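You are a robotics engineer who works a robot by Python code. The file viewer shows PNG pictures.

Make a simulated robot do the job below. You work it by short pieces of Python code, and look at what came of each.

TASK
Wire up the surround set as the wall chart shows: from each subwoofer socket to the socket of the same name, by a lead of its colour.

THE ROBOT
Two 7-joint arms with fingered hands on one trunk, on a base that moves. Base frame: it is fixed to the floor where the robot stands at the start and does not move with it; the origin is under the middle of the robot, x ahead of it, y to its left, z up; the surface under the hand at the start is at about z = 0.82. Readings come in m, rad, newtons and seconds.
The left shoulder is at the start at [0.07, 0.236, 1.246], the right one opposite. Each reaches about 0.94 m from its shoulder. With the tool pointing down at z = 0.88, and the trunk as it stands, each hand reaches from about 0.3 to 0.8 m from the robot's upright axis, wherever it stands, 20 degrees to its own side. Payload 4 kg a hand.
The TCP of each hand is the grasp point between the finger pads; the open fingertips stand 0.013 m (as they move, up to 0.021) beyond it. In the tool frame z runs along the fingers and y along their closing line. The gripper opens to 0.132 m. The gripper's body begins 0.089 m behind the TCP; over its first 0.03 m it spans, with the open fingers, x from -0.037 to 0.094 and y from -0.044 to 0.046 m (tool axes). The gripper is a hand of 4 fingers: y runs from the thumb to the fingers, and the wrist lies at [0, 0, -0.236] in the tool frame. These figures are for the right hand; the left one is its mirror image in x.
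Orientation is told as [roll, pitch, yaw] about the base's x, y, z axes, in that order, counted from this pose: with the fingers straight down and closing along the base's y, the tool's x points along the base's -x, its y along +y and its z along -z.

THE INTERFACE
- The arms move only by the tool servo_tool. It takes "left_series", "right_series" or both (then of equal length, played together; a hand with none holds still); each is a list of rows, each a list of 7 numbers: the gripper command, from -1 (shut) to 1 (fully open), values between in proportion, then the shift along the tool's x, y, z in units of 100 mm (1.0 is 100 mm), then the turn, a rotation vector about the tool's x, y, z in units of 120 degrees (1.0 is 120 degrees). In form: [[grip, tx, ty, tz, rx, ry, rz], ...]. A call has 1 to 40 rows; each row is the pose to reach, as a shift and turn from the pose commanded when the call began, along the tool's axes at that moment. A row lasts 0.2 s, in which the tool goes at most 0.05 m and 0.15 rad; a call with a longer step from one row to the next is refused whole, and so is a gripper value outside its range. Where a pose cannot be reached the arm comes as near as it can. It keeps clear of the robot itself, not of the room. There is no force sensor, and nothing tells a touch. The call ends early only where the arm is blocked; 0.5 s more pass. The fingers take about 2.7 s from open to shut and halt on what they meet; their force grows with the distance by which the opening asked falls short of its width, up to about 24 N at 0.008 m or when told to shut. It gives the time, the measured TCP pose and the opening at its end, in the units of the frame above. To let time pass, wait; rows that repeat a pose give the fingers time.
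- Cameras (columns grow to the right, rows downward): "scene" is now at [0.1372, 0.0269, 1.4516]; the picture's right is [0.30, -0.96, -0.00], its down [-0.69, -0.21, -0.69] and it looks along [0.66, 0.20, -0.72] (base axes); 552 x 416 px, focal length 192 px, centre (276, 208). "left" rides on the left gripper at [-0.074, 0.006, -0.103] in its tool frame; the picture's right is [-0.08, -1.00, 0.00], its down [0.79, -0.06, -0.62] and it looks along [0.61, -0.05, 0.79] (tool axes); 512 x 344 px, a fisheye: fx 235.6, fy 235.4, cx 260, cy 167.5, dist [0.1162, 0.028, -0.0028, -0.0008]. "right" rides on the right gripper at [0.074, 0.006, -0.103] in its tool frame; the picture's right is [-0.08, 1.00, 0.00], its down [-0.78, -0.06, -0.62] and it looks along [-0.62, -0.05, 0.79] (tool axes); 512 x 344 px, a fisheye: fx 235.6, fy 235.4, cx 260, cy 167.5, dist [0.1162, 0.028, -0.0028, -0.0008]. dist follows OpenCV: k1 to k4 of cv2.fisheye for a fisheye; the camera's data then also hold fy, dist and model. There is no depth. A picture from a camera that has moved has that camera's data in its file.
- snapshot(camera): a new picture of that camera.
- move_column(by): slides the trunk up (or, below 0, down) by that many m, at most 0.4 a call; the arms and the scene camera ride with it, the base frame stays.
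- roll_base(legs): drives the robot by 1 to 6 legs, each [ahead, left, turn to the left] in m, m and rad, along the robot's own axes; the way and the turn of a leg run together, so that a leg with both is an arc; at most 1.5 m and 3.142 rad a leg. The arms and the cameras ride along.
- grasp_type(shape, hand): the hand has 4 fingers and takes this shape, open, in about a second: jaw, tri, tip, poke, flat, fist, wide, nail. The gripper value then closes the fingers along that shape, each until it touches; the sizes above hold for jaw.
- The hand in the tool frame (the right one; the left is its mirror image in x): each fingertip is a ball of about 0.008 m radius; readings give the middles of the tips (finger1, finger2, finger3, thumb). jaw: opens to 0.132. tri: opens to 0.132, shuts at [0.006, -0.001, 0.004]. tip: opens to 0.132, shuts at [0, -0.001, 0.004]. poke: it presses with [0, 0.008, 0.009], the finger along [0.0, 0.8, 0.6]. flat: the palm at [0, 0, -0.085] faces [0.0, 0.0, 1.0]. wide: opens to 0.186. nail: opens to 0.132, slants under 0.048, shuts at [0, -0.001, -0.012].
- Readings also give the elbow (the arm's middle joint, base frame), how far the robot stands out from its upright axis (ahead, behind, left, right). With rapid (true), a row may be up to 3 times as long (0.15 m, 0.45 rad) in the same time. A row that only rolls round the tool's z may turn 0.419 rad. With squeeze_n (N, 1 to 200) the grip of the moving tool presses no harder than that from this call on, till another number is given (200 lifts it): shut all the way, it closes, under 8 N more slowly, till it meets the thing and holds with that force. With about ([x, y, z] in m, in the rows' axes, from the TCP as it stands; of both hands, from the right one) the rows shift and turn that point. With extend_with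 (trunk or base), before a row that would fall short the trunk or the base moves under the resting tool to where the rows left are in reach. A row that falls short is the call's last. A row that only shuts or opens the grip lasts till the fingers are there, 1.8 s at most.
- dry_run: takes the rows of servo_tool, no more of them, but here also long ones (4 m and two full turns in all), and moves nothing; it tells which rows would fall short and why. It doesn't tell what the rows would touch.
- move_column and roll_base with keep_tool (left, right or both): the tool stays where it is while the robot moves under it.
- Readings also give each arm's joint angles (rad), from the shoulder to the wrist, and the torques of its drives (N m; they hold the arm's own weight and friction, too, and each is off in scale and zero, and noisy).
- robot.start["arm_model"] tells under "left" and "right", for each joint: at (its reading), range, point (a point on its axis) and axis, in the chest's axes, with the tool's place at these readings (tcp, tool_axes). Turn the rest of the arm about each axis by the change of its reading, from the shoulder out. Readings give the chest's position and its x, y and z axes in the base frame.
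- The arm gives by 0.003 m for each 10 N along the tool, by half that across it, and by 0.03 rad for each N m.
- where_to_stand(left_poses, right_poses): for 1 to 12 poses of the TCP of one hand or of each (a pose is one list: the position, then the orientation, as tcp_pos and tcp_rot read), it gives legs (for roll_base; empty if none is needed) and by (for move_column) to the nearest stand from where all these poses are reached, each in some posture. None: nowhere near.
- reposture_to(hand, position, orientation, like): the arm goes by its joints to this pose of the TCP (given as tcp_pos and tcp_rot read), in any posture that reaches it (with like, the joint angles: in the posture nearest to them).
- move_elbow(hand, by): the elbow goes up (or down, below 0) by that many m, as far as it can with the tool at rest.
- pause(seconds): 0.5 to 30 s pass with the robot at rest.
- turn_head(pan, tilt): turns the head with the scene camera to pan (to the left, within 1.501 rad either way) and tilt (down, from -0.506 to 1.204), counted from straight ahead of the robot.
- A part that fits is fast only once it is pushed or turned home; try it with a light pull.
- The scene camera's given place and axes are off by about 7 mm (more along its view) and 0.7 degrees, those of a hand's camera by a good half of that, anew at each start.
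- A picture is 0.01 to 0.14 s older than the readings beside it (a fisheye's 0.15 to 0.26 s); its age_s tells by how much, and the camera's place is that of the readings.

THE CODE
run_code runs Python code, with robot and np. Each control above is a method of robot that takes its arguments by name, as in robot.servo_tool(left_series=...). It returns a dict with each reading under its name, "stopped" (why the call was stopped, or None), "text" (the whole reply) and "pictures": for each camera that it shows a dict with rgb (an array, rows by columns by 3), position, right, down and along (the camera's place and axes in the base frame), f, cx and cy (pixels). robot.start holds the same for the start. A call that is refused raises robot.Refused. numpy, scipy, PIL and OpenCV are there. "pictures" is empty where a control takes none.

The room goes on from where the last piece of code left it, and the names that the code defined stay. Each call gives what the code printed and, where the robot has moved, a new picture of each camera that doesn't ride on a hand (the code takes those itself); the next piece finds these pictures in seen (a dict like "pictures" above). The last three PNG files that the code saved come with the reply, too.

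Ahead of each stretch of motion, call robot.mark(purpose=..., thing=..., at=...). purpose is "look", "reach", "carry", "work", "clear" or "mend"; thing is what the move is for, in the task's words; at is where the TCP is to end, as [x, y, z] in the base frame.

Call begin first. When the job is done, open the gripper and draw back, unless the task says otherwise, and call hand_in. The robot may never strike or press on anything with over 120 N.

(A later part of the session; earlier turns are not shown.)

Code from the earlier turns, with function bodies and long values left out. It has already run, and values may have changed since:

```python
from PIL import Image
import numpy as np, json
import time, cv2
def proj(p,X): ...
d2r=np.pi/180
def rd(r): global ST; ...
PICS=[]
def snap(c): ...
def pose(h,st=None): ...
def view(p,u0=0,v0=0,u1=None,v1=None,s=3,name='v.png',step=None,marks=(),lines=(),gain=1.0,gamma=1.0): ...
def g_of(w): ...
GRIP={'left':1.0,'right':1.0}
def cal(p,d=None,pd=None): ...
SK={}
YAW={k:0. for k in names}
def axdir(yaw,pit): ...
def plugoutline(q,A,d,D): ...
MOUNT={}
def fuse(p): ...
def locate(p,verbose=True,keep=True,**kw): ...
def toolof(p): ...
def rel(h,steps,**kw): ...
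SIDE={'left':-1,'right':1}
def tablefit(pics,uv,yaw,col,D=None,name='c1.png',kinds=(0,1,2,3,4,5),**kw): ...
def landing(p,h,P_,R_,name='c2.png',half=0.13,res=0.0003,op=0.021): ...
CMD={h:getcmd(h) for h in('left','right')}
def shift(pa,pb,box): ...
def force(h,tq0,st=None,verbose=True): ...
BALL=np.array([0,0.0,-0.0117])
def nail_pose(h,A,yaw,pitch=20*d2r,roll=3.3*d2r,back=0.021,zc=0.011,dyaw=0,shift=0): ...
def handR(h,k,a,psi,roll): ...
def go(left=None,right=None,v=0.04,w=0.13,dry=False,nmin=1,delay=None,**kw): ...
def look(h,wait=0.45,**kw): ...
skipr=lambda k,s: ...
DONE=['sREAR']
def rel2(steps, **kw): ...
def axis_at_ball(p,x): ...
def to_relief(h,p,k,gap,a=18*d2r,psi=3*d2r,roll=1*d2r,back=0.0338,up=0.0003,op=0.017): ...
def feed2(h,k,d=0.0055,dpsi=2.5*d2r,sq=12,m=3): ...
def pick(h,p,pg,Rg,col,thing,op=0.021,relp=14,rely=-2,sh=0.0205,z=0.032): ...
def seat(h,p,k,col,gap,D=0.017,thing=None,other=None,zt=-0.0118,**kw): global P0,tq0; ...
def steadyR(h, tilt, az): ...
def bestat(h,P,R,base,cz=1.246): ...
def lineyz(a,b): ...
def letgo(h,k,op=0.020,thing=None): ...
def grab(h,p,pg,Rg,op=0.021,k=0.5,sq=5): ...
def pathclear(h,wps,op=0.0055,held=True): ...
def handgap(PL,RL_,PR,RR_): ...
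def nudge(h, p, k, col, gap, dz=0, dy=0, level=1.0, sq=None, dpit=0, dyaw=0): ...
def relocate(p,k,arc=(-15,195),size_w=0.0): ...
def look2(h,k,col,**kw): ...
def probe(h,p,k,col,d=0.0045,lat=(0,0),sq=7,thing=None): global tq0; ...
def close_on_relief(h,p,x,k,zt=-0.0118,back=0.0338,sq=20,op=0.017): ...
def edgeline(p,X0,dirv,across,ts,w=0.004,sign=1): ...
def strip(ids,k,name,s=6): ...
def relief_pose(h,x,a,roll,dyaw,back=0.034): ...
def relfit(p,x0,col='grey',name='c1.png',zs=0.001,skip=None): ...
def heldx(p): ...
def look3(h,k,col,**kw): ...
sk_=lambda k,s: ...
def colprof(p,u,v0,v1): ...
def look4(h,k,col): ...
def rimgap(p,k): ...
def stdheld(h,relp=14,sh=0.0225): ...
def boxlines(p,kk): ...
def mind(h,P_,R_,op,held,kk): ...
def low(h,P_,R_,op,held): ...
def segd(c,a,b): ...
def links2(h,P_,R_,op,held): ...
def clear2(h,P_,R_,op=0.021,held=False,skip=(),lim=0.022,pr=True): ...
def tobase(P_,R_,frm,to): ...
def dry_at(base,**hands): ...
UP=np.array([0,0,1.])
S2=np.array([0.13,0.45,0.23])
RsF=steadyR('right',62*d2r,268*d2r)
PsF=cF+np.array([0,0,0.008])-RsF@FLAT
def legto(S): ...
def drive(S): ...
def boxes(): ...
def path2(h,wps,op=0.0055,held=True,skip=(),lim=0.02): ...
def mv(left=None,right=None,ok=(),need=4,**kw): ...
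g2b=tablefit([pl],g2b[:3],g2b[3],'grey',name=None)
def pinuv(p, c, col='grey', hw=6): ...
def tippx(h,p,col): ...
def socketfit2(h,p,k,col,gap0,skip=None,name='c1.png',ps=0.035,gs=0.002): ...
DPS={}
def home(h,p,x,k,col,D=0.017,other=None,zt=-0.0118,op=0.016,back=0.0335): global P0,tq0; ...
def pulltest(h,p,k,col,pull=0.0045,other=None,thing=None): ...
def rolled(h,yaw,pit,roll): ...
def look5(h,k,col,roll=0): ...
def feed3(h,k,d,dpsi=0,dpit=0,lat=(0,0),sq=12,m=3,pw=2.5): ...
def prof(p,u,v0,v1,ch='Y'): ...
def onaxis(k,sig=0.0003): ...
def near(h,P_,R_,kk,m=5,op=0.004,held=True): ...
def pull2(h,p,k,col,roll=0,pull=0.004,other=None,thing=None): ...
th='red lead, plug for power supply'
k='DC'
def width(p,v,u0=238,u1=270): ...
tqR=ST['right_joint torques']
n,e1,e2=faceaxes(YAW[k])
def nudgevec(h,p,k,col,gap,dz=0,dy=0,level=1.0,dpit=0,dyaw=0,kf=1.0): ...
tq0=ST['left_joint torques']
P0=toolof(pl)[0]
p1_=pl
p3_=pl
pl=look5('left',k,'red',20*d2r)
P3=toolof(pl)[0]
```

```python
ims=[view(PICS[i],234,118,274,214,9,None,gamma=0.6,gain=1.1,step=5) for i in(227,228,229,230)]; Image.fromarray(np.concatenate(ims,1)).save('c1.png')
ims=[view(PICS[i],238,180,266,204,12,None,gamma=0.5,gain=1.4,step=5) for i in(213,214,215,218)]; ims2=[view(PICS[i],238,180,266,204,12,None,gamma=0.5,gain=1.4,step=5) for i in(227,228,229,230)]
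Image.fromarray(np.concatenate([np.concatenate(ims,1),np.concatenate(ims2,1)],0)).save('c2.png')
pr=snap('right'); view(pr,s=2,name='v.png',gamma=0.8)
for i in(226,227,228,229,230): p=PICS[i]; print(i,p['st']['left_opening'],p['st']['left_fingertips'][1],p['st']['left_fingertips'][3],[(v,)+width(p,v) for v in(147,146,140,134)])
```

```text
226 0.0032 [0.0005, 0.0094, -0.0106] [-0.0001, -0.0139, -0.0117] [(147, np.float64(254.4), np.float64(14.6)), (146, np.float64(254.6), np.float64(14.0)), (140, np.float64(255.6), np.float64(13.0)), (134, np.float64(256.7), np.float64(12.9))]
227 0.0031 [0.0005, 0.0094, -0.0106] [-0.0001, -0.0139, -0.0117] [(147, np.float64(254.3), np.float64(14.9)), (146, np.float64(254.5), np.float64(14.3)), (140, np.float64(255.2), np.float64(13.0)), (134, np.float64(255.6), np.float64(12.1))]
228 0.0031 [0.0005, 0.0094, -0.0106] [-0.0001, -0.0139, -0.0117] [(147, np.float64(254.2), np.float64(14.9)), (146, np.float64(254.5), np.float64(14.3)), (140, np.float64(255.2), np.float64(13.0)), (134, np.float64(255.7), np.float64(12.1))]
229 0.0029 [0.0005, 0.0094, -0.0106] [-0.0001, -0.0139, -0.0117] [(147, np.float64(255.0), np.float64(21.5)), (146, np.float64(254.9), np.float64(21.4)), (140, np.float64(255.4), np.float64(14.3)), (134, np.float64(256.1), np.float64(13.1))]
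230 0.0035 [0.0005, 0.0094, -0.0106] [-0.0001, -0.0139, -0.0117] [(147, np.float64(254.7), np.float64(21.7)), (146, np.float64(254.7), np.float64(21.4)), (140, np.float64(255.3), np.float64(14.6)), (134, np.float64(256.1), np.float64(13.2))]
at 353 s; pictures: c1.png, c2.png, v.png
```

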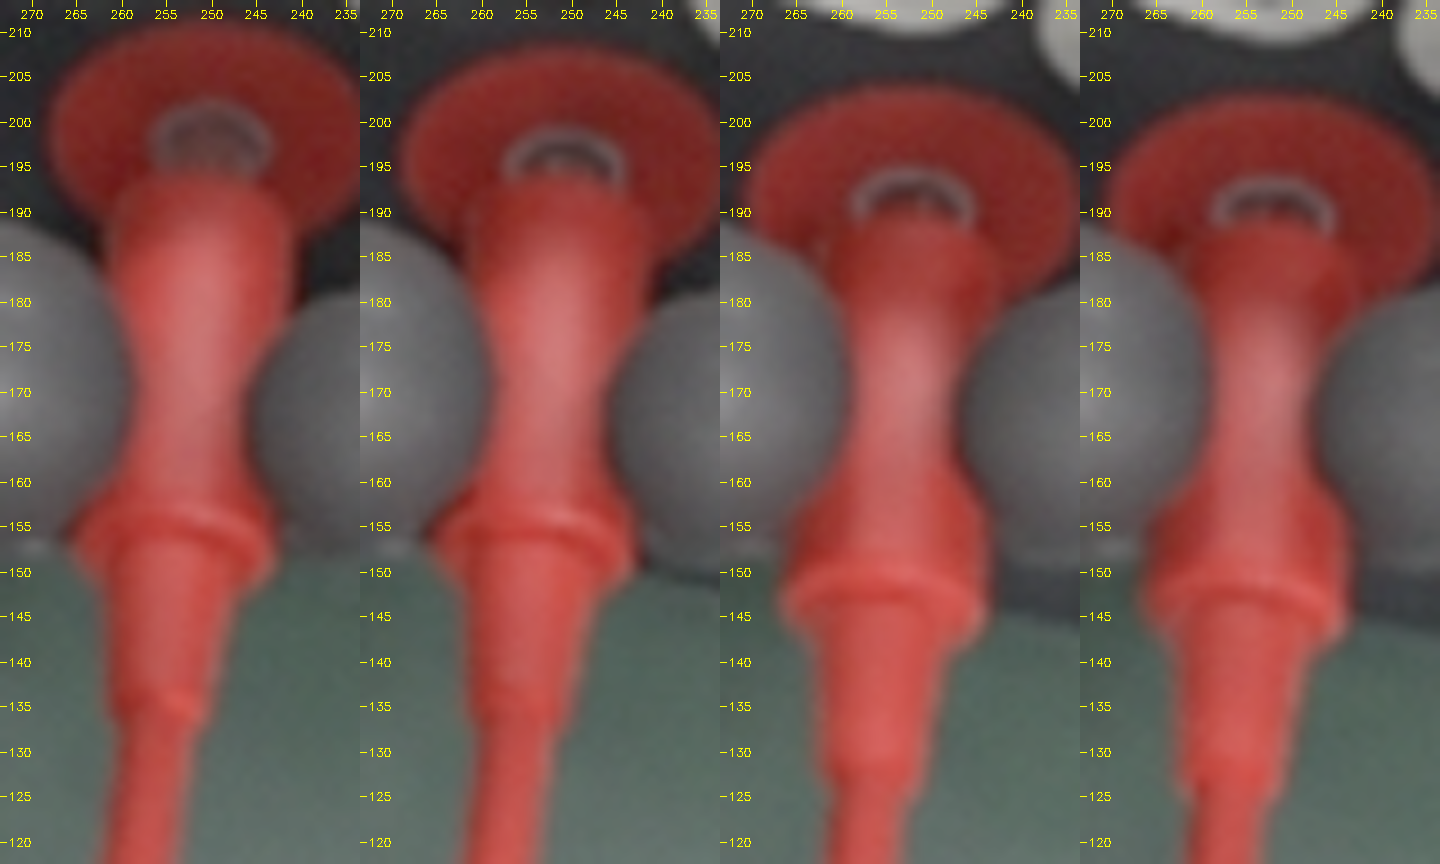

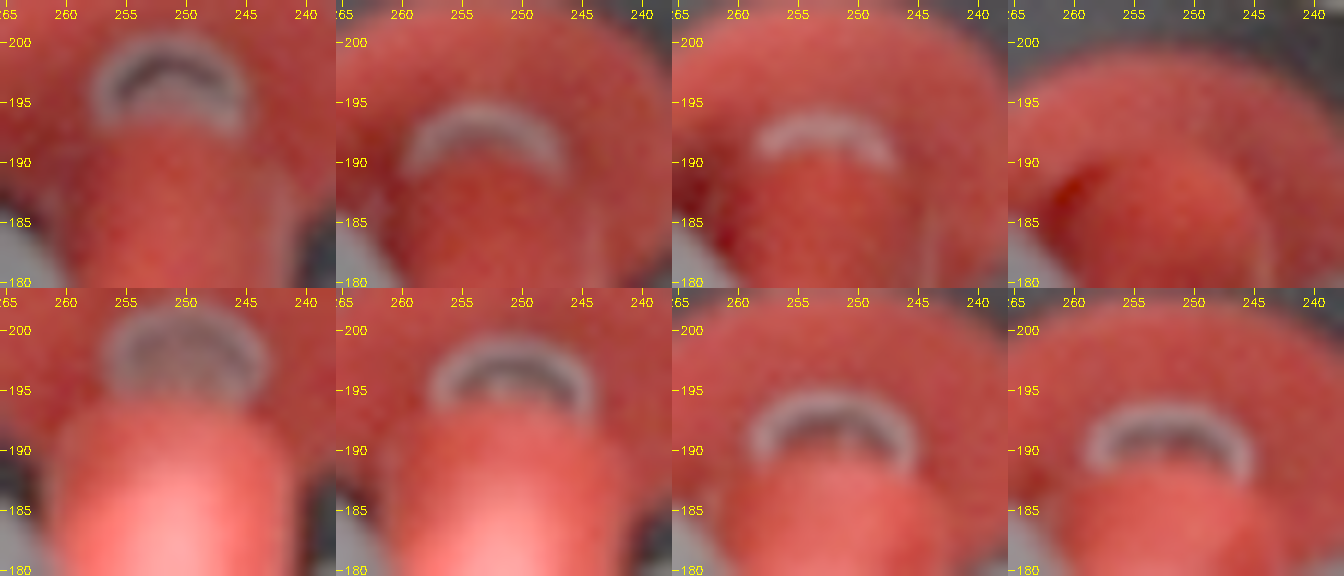

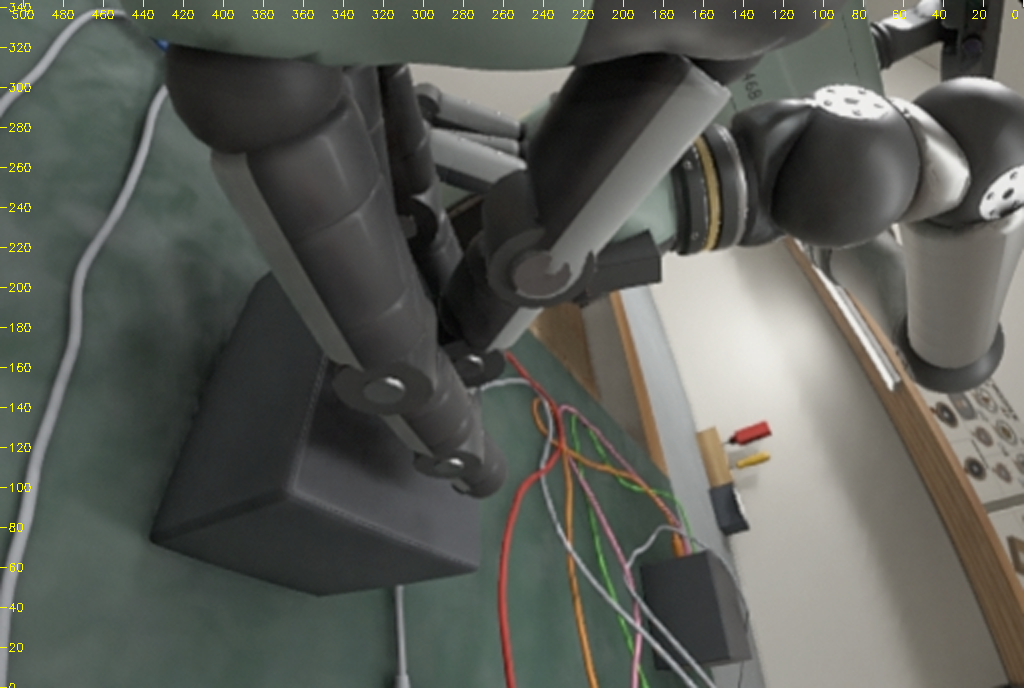

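```python
p4_=pl
rel('left',[(-1,-n*0.002),(-1,-n*0.0045)],squeeze_n=1); force('left',tq0)
pl=look5('left',k,'red',20*d2r); print('travel',((toolof(pl)[0]-P3)*1000).round(1),shift(p4_,pl,(246,132,264,156)),ST['left_fingertips'])
ims=[view(p,234,118,274,214,9,None,gamma=0.6,gain=1.1,step=5) for p in(p4_,pl)]; Image.fromarray(np.concatenate(ims,1)).save('c1.png')
```

```text
left 2 rows; err mm [ 0.9 -0.   0.3] mrad [2. 2. 3.] open 0.0054 tq [27.26, -0.36, 8.65, 2.13, 0.94, 0.39, -0.12] stopped None
force on world N [-4.  -0.9  0.2] res [-0.04  1.1  -0.16  0.58  0.04  0.01  0.05]
pic 232 ring [250.8 193.4] n 58 others [] pd [ 1.   1.4  0.5  0.6 -0.8  0.9] dist 144.0 by size 144.0
tip - socket mm: depth 2.3 left 0.4 up -0.4 | axis yaw 0.1 pitch -0.2
travel [-3.5  0.6 -0.2] (array([-0.81,  5.13]), 0.954) [[-0.0237, 0.0958, -0.0077], [0.0005, 0.0094, -0.0106], [0.0234, 0.095, -0.0056], [-0.0001, -0.0139, -0.0117]]
at 354 s; pictures: scene, c2.png, c1.png
```

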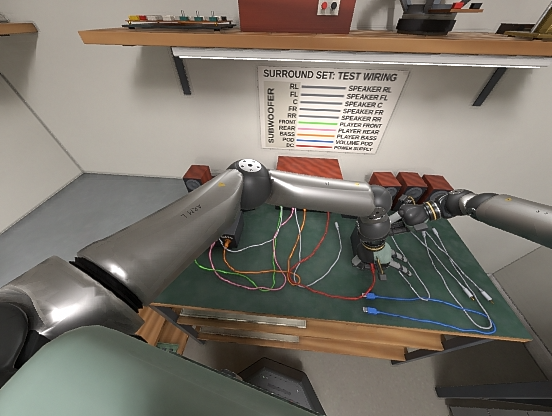

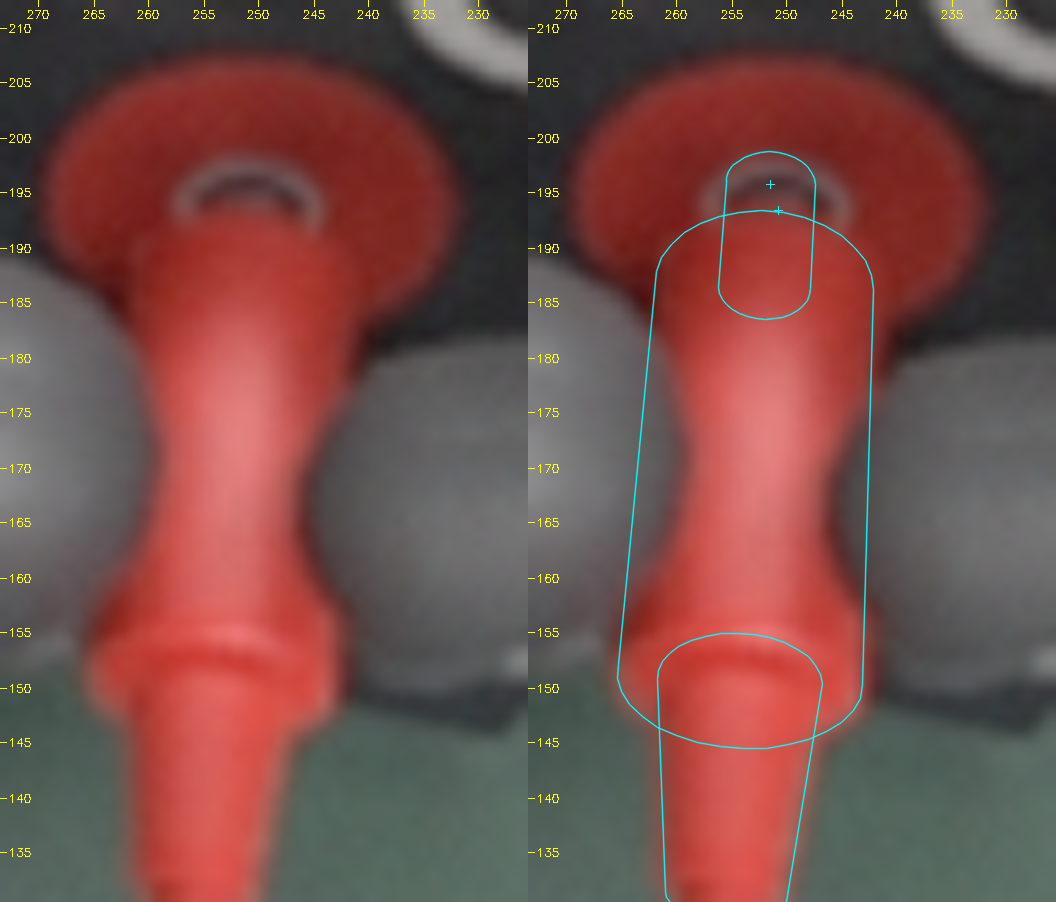

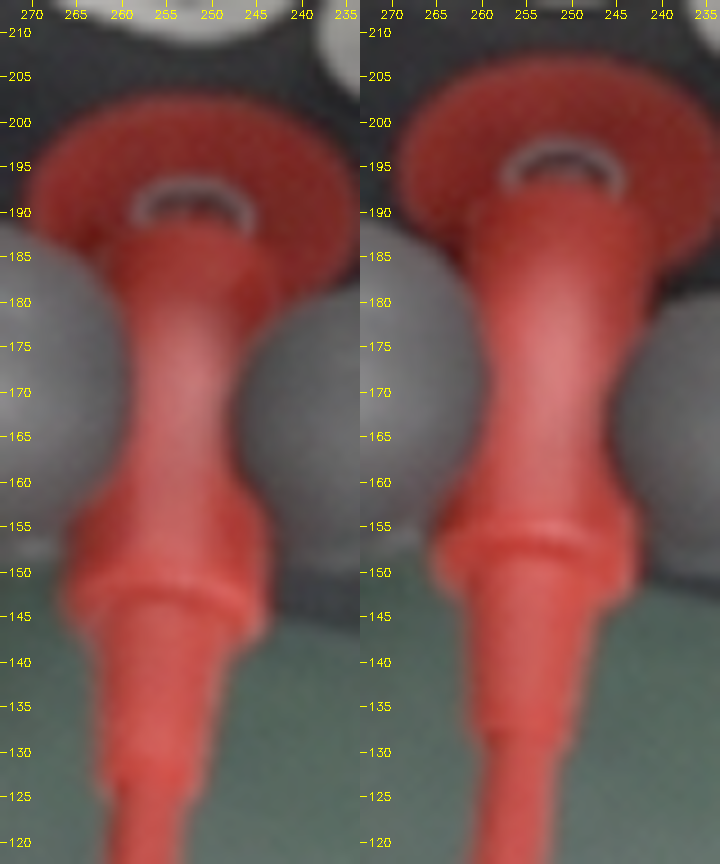

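```python
Rn=handR('left',k,8*d2r,1*d2r,15*d2r); clear2('left',SK[k]-n*0.039-Rn@BALL,Rn,0.016,False); clear2('left',SK[k]-n*0.031-Rn@BALL,Rn,0.002,True)
to_relief('left',pl,k,0.0052,a=8*d2r,psi=1*d2r,roll=15*d2r,op=0.015,up=-0.0003)
time.sleep(0.45); pl=fuse(snap('left')); relocate(pl,k,arc=(-30,180)); x,sc=socketfit2('left',pl,k,'red',0.0052,ps=0.07); axis_at_ball(pl,x); view(pl,s=2,name='v.png',gamma=0.8)
```

```text
clear DC f3P 21
clear DC f3DP6 10
left 4 rows; err mm [ 0.  -0.3  0.2] mrad [-3.  3. -5.] open 0.0155 tq [26.64, -0.11, 8.68, 0.85, 0.77, -0.04, -0.11] stopped None
pic 233 ring [247.  211.3] n 55 others ['C'] pd [ 0.4  0.9  0.2  0.5 -0.   0. ] dist 152.8 by size 152.7
socket fit: score 55 of 77, gap 6.0 mm, yaw 0.5 pitch 2.6
axis at ball plane [  0.    0.5 -10.9] ball behind shoulder 32.7
at 357 s; pictures: scene, c1.png, v.png
```

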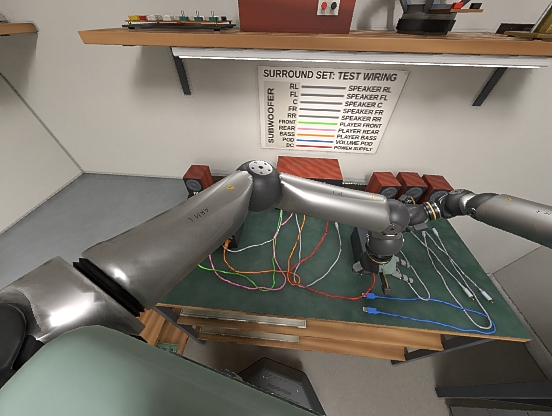

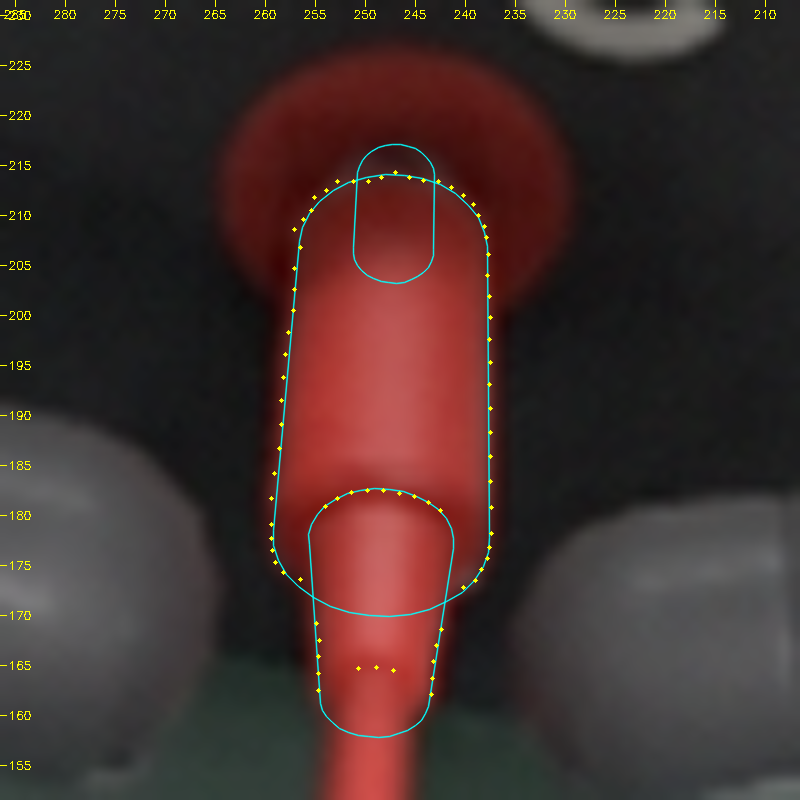

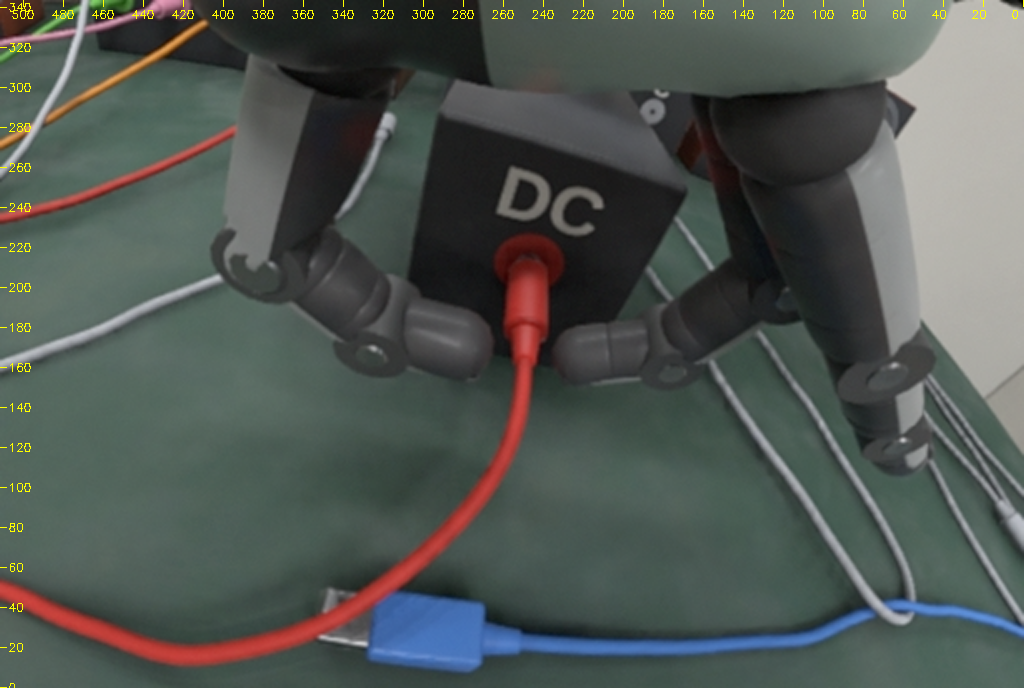

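```python
def lookk(h,k,roll=0):
    time.sleep(0.45); p=locate(fuse(snap(h)),keep=False,verbose=False); o=SIDE[h]*roll/d2r; relocate(p,k,arc=(-15+o,195+o)); return p
def home(h,p,x,k,col,D=0.016,other=None,zt=-0.0118,op=0.016,back=0.0335,roll=0):
    global tq0,P0
    n=axdir(YAW[k],0); gap=(SK[k]-x[:3])@n
    close_on_relief(h,p,x,k,zt=zt,back=back,op=op); tq0=ST[h+'_joint torques']
    p=lookk(h,k,roll); x,sc=socketfit2(h,p,k,col,gap,skip=skipr,name='v.png'); P0,R_=toolof(p); ax,bk=axis_at_ball(p,x)
    if abs(ax[2]+0.0119)>0.003 or sc<12: print('NOT PUSHED'); return p,False
    e=SK[k]-(P0+R_@BALL); e=e-(e@n)*n; e=np.clip(e,-0.003,0.003)*0.6; print('back to axis',(e*1000).round(1))
    st={h:[(-1,n*D*f+e*min(1,f*1.8)) for f in(0.18,0.38,0.58,0.76,0.9,1)]}
    if other: st[other[0]]=[(GRIP[other[0]],np.array(other[1])*f) for f in(0.15,0.3,0.5,0.7,0.85,1)]
    rel2(st,squeeze_n=20); F=force(h,tq0)
    p=lookk(h,k,roll); x,sc=socketfit2(h,p,k,col,0.0,skip=skipr); axis_at_ball(p,x); P_,R_=toolof(p); bf=(SK[k]-P_-R_@BALL)@n; rimgap(p,k)
    print('travel',((P_-P0)*1000).round(1),'ball from face %.1f'%(bf*1000)); return p,(F@n>13 and bf<0.0335)
pl,ok=home('left',pl,x,k,'red',D=0.0165,op=0.015,other=('right',(-0.003,0,0)),roll=15*d2r); print(ok)
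```

```text
axis at ball plane [  0.    0.5 -10.9] ball behind shoulder 32.7
shift [-0.7 -0.7 -0.5]
left 2 rows; err mm [-1.   0.2 -0. ] mrad [-3.  3. -5.] open 0.0004 tq [27.07, 0.36, 8.39, 0.61, 0.72, -0.26, -0.1] stopped None
pic 234 ring [247. 213.] n 59 others ['C'] pd [ 0.6  1.4  0.5  0.7 -0.3 -0.1] dist 154.0 by size 154.1
socket fit: score 31 of 48, gap 5.9 mm, yaw -0.8 pitch 2.1
axis at ball plane [  0.   -0.6 -11.4] ball behind shoulder 34.4
back to axis [-0.  -0.3  0.4]
left 6 rows; err mm [-11.3  -0.7   0.9] open 0.0009 stopped None
right 6 rows; err mm [ 7.5 -1.  14.3] open 0.0001 stopped None
force on world N [17.7  1.4 -1.5] res [ 1.58 -1.88 -0.32 -3.55 -0.02  0.25 -0.09]
pic 235 ring [250.5 207.6] n 59 others ['C'] pd [0.6 1.  0.3 0.6 0.1 0.1] dist 148.7 by size 148.8
socket fit: score 32 of 39, gap 1.0 mm, yaw 1.4 pitch 0.6
axis at ball plane [  0.   -0.7 -11.8] ball behind shoulder 33.0
from v 207 [36 33 31 31 30 28 27 28 22 19 20 23 24 27 28 26 20 15 15 15 15 13 17 41]
travel [ 6.3 -2.1  0.5] ball from face 33.9
False
at 360 s; pictures: scene, v.png, c1.png
```

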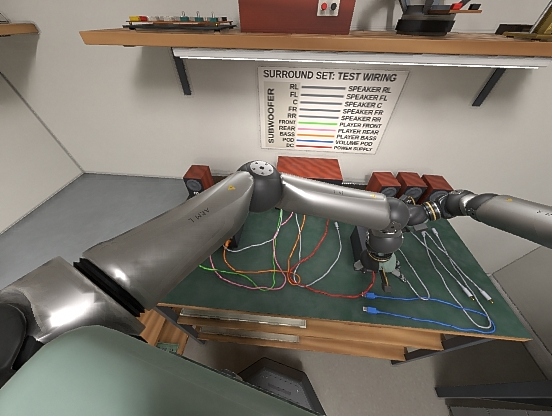

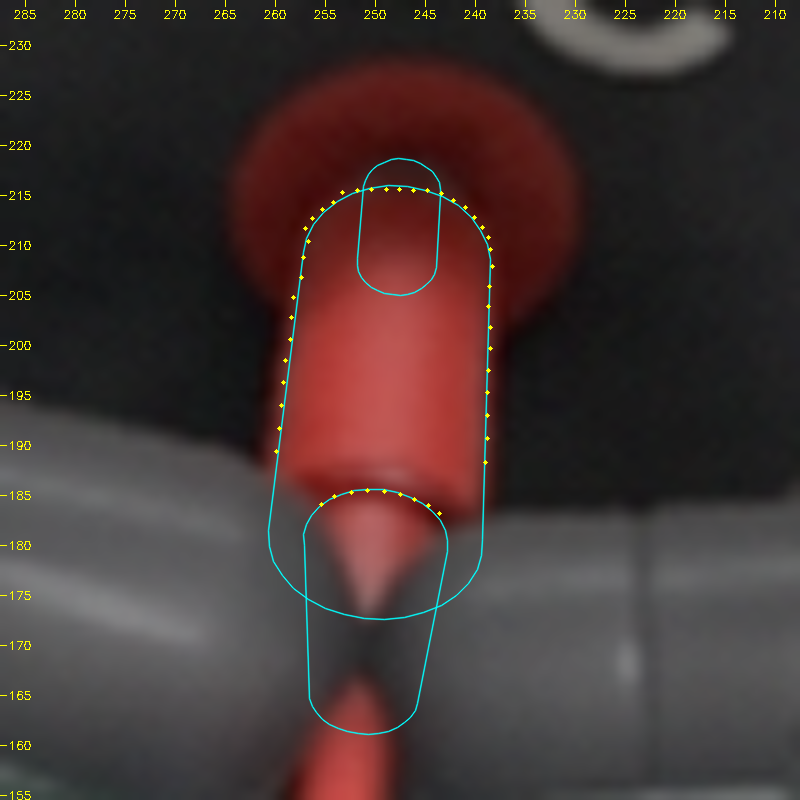

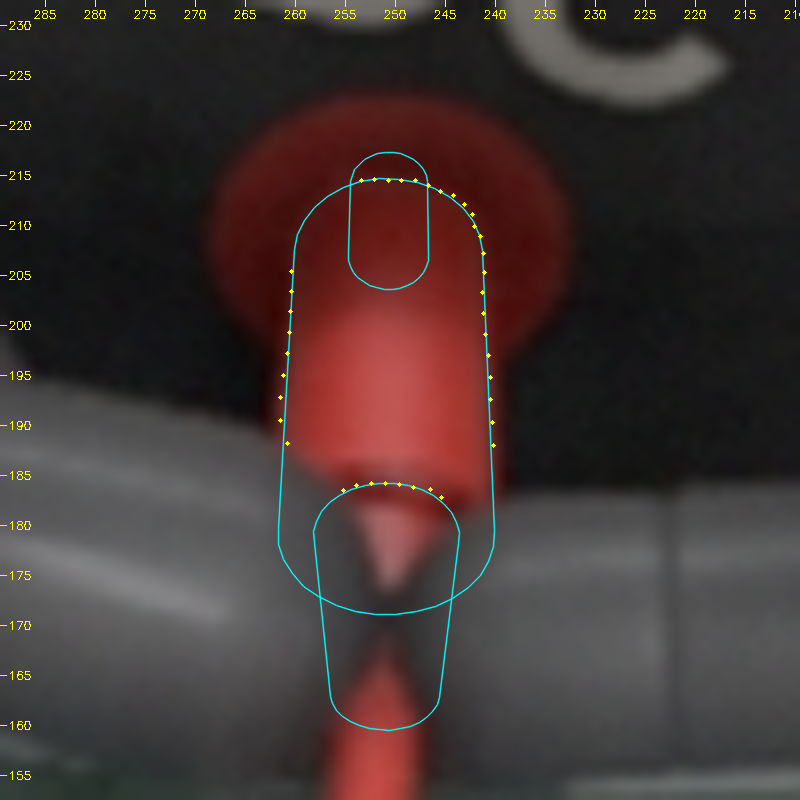

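```python
P1=toolof(pl)[0]; p5_=pl
rel2({'left':[(-1,n*0.0017),(-1,n*0.003)],'right':[(GRIP['right'],np.array([-0.001,0,0])),(GRIP['right'],np.array([-0.002,0,0]))]}); force('left',tq0)
pl=lookk('left',k,15*d2r); x,sc=socketfit2('left',pl,k,'red',0.0,skip=skipr); rimgap(pl,k); print('more travel',((toolof(pl)[0]-P1)*1000).round(1))
P_=toolof(pl)[0]; back=(CMD['left'][0]-P_)@n+0.004
rel2({'left':[(-1,-n*back*f) for f in(0.4,0.8,1)],'right':[(GRIP['right'],np.array([0.008,0,0.002])*f) for f in(0.4,0.8,1)]}); force('left',tq0)
pl=lookk('left',k,15*d2r); x,sc=socketfit2('left',pl,k,'red',0.0,skip=skipr,name='c2.png'); rimgap(pl,k); view(pl,s=2,name='v.png',gamma=0.8)
```

```text
left 2 rows; err mm [-13.   -1.    0.9] open 0.0009 stopped None
right 2 rows; err mm [ 9.  -0.9 14.5] open 0.0001 stopped None
force on world N [20.5  1.8 -0. ] res [ 1.8  -2.55 -0.36 -4.23 -0.03  0.28 -0.08]
pic 236 ring [250.9 205.9] n 59 others ['C'] pd [ 0.7  2.1  0.5  0.9 -0.6  0.1] dist 147.2 by size 147.5
socket fit: score 29 of 34, gap 1.0 mm, yaw 1.3 pitch 0.3
from v 205 [35 33 31 30 29 29 30 28 24 19 19 22 23 24 26 26 22 16 13 14 13 13 13 24]
more travel [ 1.8 -0.3  0.1]
left 3 rows; err mm [1.4 1.1 1.3] open 0.0006 stopped None
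right 3 rows; err mm [ 2.  -1.4 12.7] open 0.0001 stopped None
force on world N [-4.   0.6 -0.7] res [-0.68  0.78  0.31  0.07  0.01  0.01 -0.04]
pic 237 ring [248.1 205.5] n 57 others ['C'] pd [ 0.7  0.9  1.1  0.1 -1.4 -0.3] dist 150.4 by size 151.0
socket fit: score 27 of 39, gap 0.8 mm, yaw -0.1 pitch 2.4
from v 205 [37 34 32 30 28 27 26 25 23 19 22 24 27 29 31 28 21 16 16 16 16 14 22 51]
at 362 s; pictures: scene, c1.png, c2.png, v.png
```

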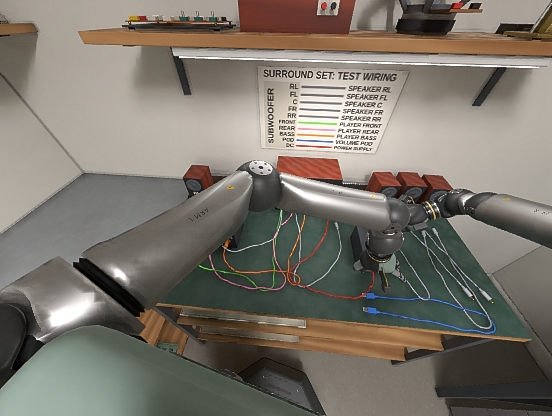

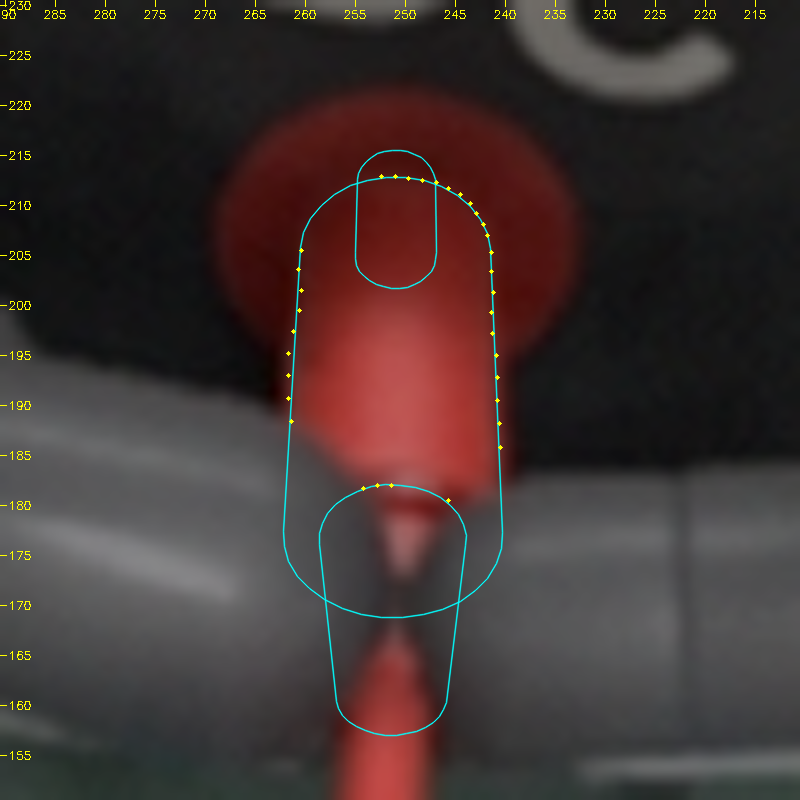

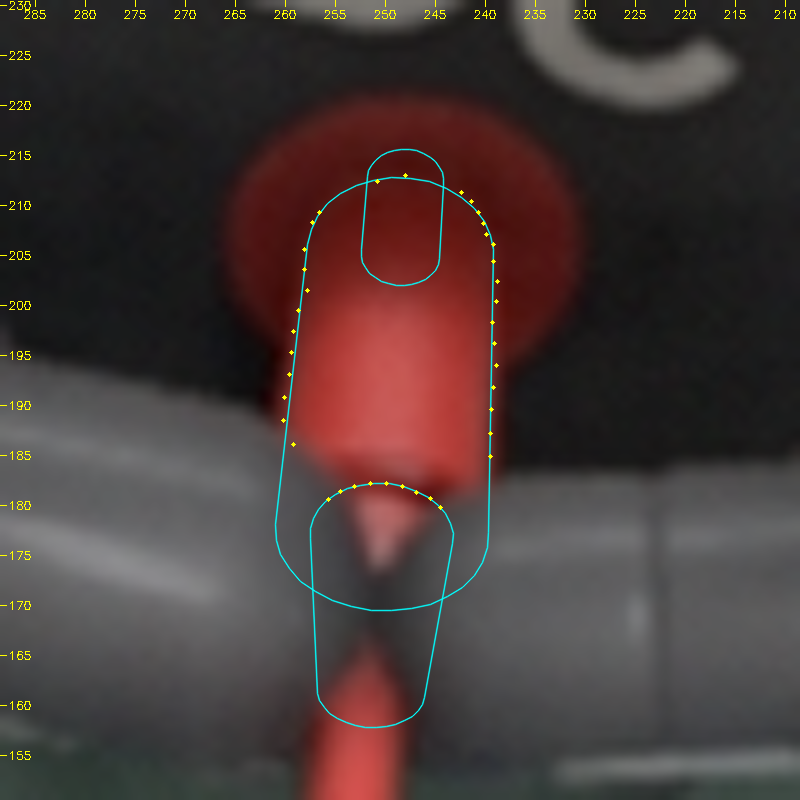

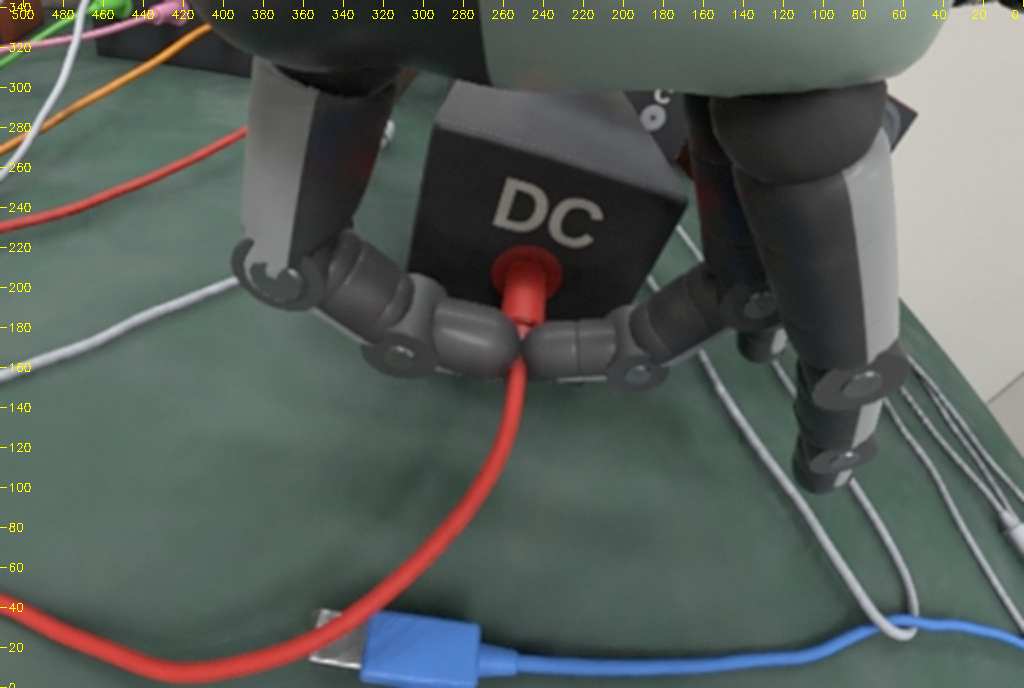

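```python
DONE.append('DC'); letgo('left',k,op=0.019,thing=th)
pl=lookk('left',k,15*d2r); x,sc=socketfit2('left',pl,k,'red',0.0,name='c1.png')
th='grey lead, plug for speaker FL'; k='FL'; cur=np.array(ST['robot x, y, heading'])
pg,Rg=nail_pose('left',g2b[:3],g2b[3],13*d2r,3.5*d2r,0.0225); c0,Rc=CMD['left']; PR,RR_=CMD['right']
Rt=tobase(PsF+np.array([-0.035,-0.07,0.095]),RsF,S2,cur)
wl=[(c0-Rc[:,2]*0.03-[0.006,0,0],Rc,g_of(0.02)),(np.array([0.60,0.19,0.945]),rolled('left',0,10*d2r,10*d2r)),(np.array([0.775,0.228,0.945]),Rg),(pg+np.array([0.003,0,0.085]),Rg),(pg+np.array([0.002,0,0.052]),Rg)]
wr=[(PR+np.array([0.004,0,0.05]),RR_),(np.array([0.79,0.13,1.07]),Rt[1]),Rt]
robot.mark(purpose='reach',thing=th,at=[float(a) for a in pg])
print(dry_at(cur,left=[w_[:2]+(0,) for w_ in wl]+[(pg,Rg,0)],right=[w_+(0,) for w_ in wr]))
path2('left',wl,0.02,False); path2('right',wr); r=go(left=wl,right=wr,v=0.035,dry=True,delay={'left':1,'right':0})
```

```text
left 2 rows; err mm [-0.2  0.4  0.7] mrad [-3. -2.  1.] open 0.0173 tq [26.27, -0.07, 8.46, 0.84, 0.84, -0.08, -0.12] stopped None
pic 238 ring [247.3 206.2] n 60 others ['C'] pd [ 0.5  1.1  0.4  0.5 -0.2 -0.5] dist 150.4 by size 150.4
socket fit: score 48 of 66, gap 1.6 mm, yaw -1.0 pitch 0.7
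left hand would fall short: row 6 (row 6: joint 2, 3 at its end (1 is at the shoulder); short by 0.035 m and 0.0 rad; another posture of the arm reaches the last pose; with extend_with the robot looks for a place from which the rows are in reach) left
left path {'plug DC': (5, 'th', [0.584, 0.142, 0.855]), 'DC': (10, 'f1DP6', [0.795, 0.225, 0.871])}
right path {'DC': (3, 'f1D', [0.705, 0.138, 0.932])}
14 rows; every row is in reach
left
  least gap between hands 0.0
at 363 s; pictures: scene, c1.png
```

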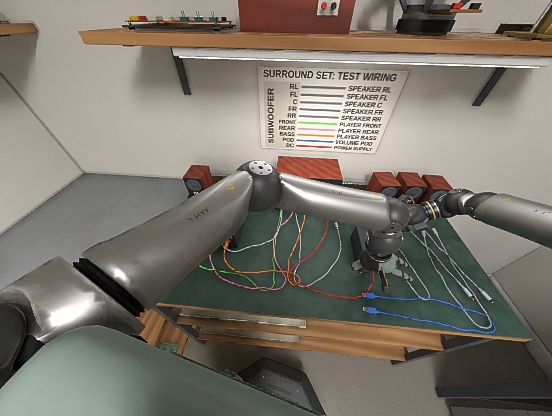

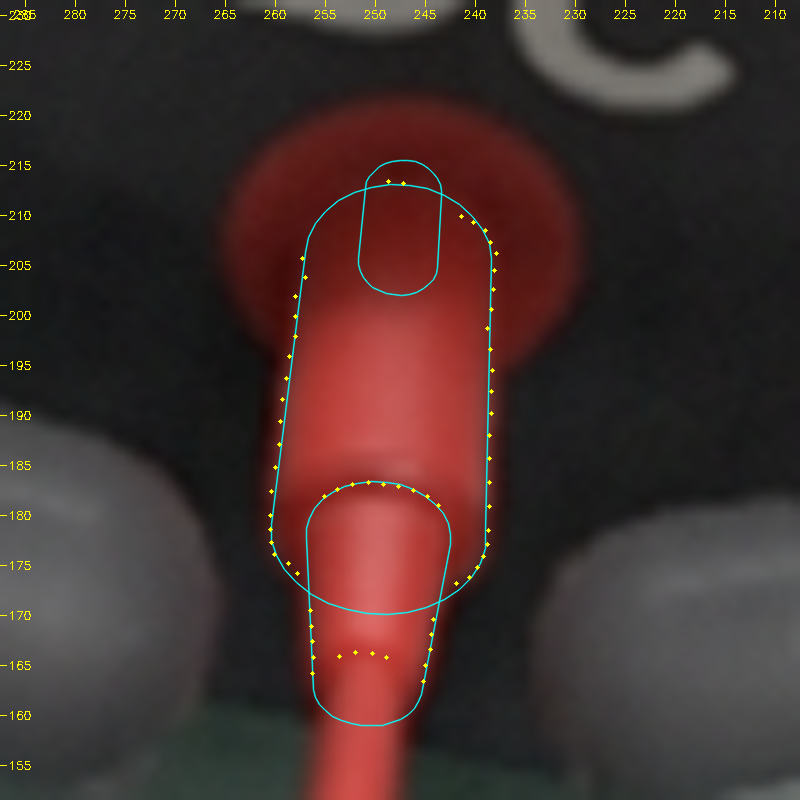

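```python
for hd in(-0.206,-0.27,-0.32,-0.38):
    b=np.array([cur[0],cur[1],hd])
    for pit in(13,9):
        pg_,Rg_=nail_pose('left',g2b[:3],g2b[3],pit*d2r,3.5*d2r,0.0225)
        print(hd,pit,dry_at(b,left=[(np.array([0.70,0.22,0.96]),Rg_),(pg_+UP*0.08,Rg_),(pg_+UP*0.03,Rg_),(pg_-UP*0.003,Rg_)],right=[tobase(*Rt,cur,b)])[:130])
def campic(h,P_,R_,like):
    q=dict(like); q['position']=P_+R_@MOUNT[h][0]; Rm=R_@MOUNT[h][1]; q['right'],q['down'],q['along']=Rm[:,0],Rm[:,1],Rm[:,2]; return q
for P_,pit,yw in(((0.66,0.20,0.94),5,0),(( 0.68,0.21,0.94),0,0),((0.66,0.21,0.94),5,-15)):
    q=campic('left',np.array(P_),rolled('left',yw*d2r,pit*d2r,5*d2r),pl); print(q['position'].round(3),proj(q,[SK['DC'],SK['DC']-n*0.037]).round(0).tolist())
```

```text
-0.206 13 left hand would fall short: row 4 (row 4: joint 2, 3 at its end (1 is at the shoulder); short by 0.033 m and 0.0 rad; another post
-0.206 9 left hand would fall short: row 3, 4 (row 3: joint 2, 3 at its end (1 is at the shoulder); short by 0.05 m and 0.0 rad; another po
-0.27 13 every row is in reach left
-0.27 9 every row is in reach left
-0.32 13 every row is in reach left
-0.32 9 every row is in reach left
-0.38 13 every row is in reach left
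-0.38 9 every row is in reach left
[0.577 0.202 1.037] [[198.0, 38.0], [199.0, -17.0]]
[0.606 0.213 1.043] [[186.0, 19.0], [187.0, -37.0]]
[0.58  0.234 1.037] [[177.0, 61.0], [162.0, 12.0]]
at 363 s; pictures: scene
```

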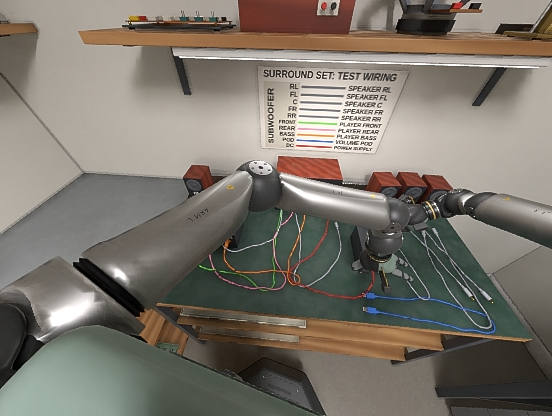

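```python
wl=[(c0-Rc[:,2]*0.03-[0.006,0,0],Rc,g_of(0.02)),(np.array([0.605,0.195,0.935]),rolled('left',0,6*d2r,10*d2r)),(np.array([0.678,0.265,0.94]),rolled('left',3*d2r,3*d2r,5*d2r))]
robot.mark(purpose='clear',thing='red lead, plug for power supply',at=[float(a) for a in wl[-1][0]])
mv(left=wl,right=wr,v=0.035,ok=('DC',),delay={'left':1,'right':0})
pl=look('left',keep=False); view(pl,s=2,name='v.png',gamma=0.8)
c=proj(cal(pl),SK['DC'])[0]; print(c); n=axdir(YAW['DC'],0)
a=view(pl,c[0]-25,0,c[0]+25,c[1]+25,12,None,gamma=0.6,gain=1.2,step=5); b=view(pl,c[0]-25,0,c[0]+25,c[1]+25,12,None,gamma=0.6,gain=1.2,step=5,lines=plugoutline(cal(pl),SK['DC'],n,DPS['red']),marks=[c]); Image.fromarray(np.concatenate([a,b],1)).save('c1.png')
```

```text
left path {'plug DC': (5, 'th', [0.585, 0.141, 0.854]), 'DC': (19, 'f3P', [0.585, 0.141, 0.854])}
right path {'DC': (3, 'f1D', [0.705, 0.138, 0.932])}
12 rows; every row is in reach
left
  least gap between hands 0.06
left 12 rows; err mm [0.6 2.2 2. ] mrad [3. 0. 3.] open 0.0199 tq [30.0, 2.24, 8.03, -1.73, 0.36, 0.1, -0.17] stopped None
right 12 rows; err mm [ 0.5 -0.8  0.4] mrad [ 3.  0. -4.] open 0.0001 tq [24.07, -2.06, 10.55, -1.4, 1.25, 0.39, 0.2] stopped None
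pic 239 pd [-0.3 -0.4 -0.7 -0.9  1.2  0.5] {'FL': [0.1, -0.1], 'POD': [0.1, 0.1], 'sBASS': [-0.0, 0.0], 'sC': [-0.0, -0.1], 'sDC': [-0.1, 0.1], 'sFR': [-0.1, -0.0], 'sPOD': [-0.0, -0.0], 'sRR': [-0.0, -0.0]}
[114.00170293   9.45759003]
at 366 s; pictures: scene, v.png, c1.png
```

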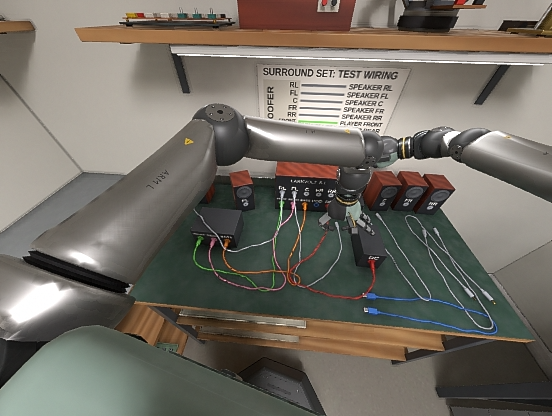

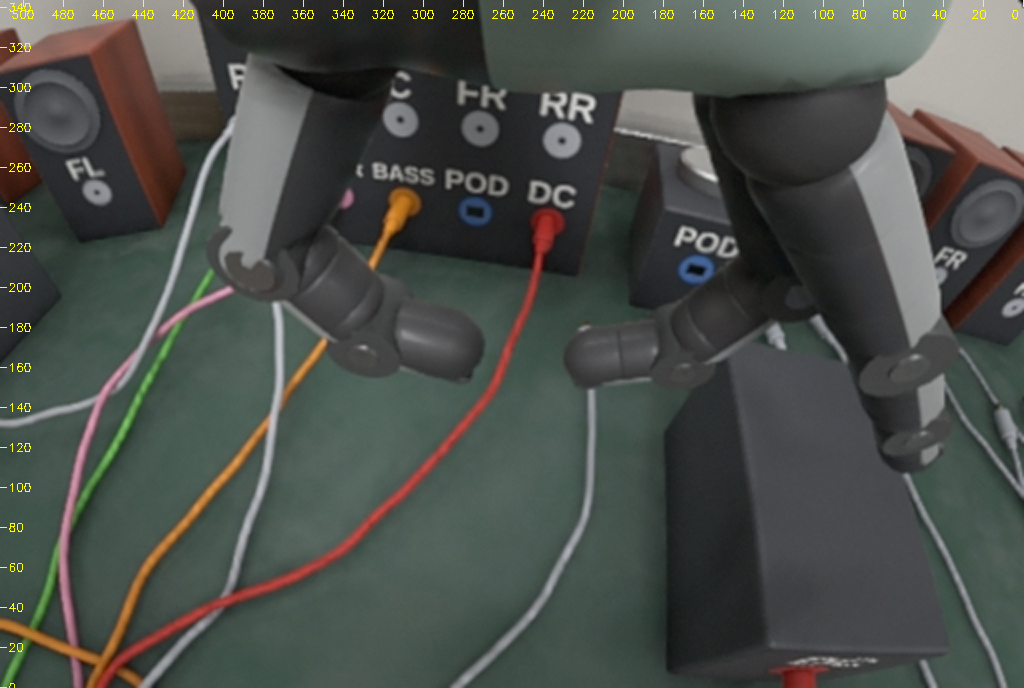

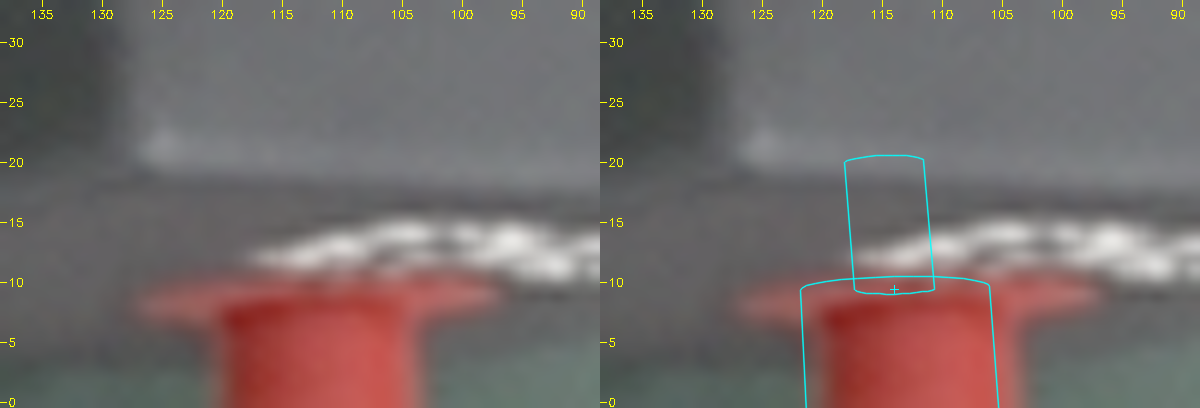

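```python
robot.mark(purpose='reach',thing=th,at=[float(a) for a in pg])
drive([cur[0],cur[1],-0.30])
wl=[(np.array([0.765,0.228,0.945]),Rg),(pg+np.array([0.003,0,0.095]),Rg),(pg+np.array([0.002,0,0.055]),Rg)]
mv(left=wl,v=0.03)
pl=look('left',keep=False); view(pl,s=2,name='v.png',gamma=0.8)
g2b=tablefit([pl],g2b[:3],g2b[3],'grey',name='c1.png')
pg,Rg=nail_pose('left',g2b[:3],g2b[3],13*d2r,3.5*d2r,0.0225); landing(pl,'left',pg,Rg,'c2.png',op=0.02); clear2('left',pg,Rg,0.02)
```

```text
base [0.1277, 0.4485, -0.306] stopped None t 367.8
left cmd [0.659  0.2149 0.9418] [0.091  0.053  3.1074] res 0.001 meas [0.6588, 0.2148, 0.9421] [0.086, 0.052, 3.106] 0.8
right cmd [0.8392 0.1807 1.1077] [-1.0833e+00  1.1000e-03  2.5717e+00] res 0.0011 meas [0.8391, 0.1787, 1.1075] [-1.086, 0.0, 2.573] 1.1
left path {'DC': (10, 'f1DP3', [0.795, 0.225, 0.874])}
8 rows; every row is in reach
left
left 8 rows; err mm [ 0.6  2.3 -0.2] mrad [ 3. -2. -4.] open 0.0199 tq [32.61, 0.99, 5.59, -3.36, 0.5, -0.11, -0.07] stopped None
pic 240 pd [-0.5 -1.4  0.2  0.7  0.2 -0.2] {'sC': [-0.1, 0.0], 'sDC': [-0.1, -0.1], 'sFL': [0.1, 0.1], 'sFRONT': [0.1, 0.0], 'sREAR': [0.2, -0.0], 'sRR': [-0.2, -0.0]}
fit A [0.8132 0.2259 0.825 ] yaw 5.2 pit 0.1 {} n 79 med 0.22 out 3 sd [0.29 0.06 0.28] [0.2 0.5]
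bottoms mm: th 0.5  thD 7.6  thP 30.7  f2 2.8  f2D 11.6  f2P 37.5  f1 3.7  f1D 14.4  f3 14.1  f3D 24.7  f3P 49.7  f3K 84.7  cam 63.3  
clear DC f1PK6 0 | table th 1 | POD f3 17
at 371 s; pictures: scene, v.png, c1.png, c2.png
```

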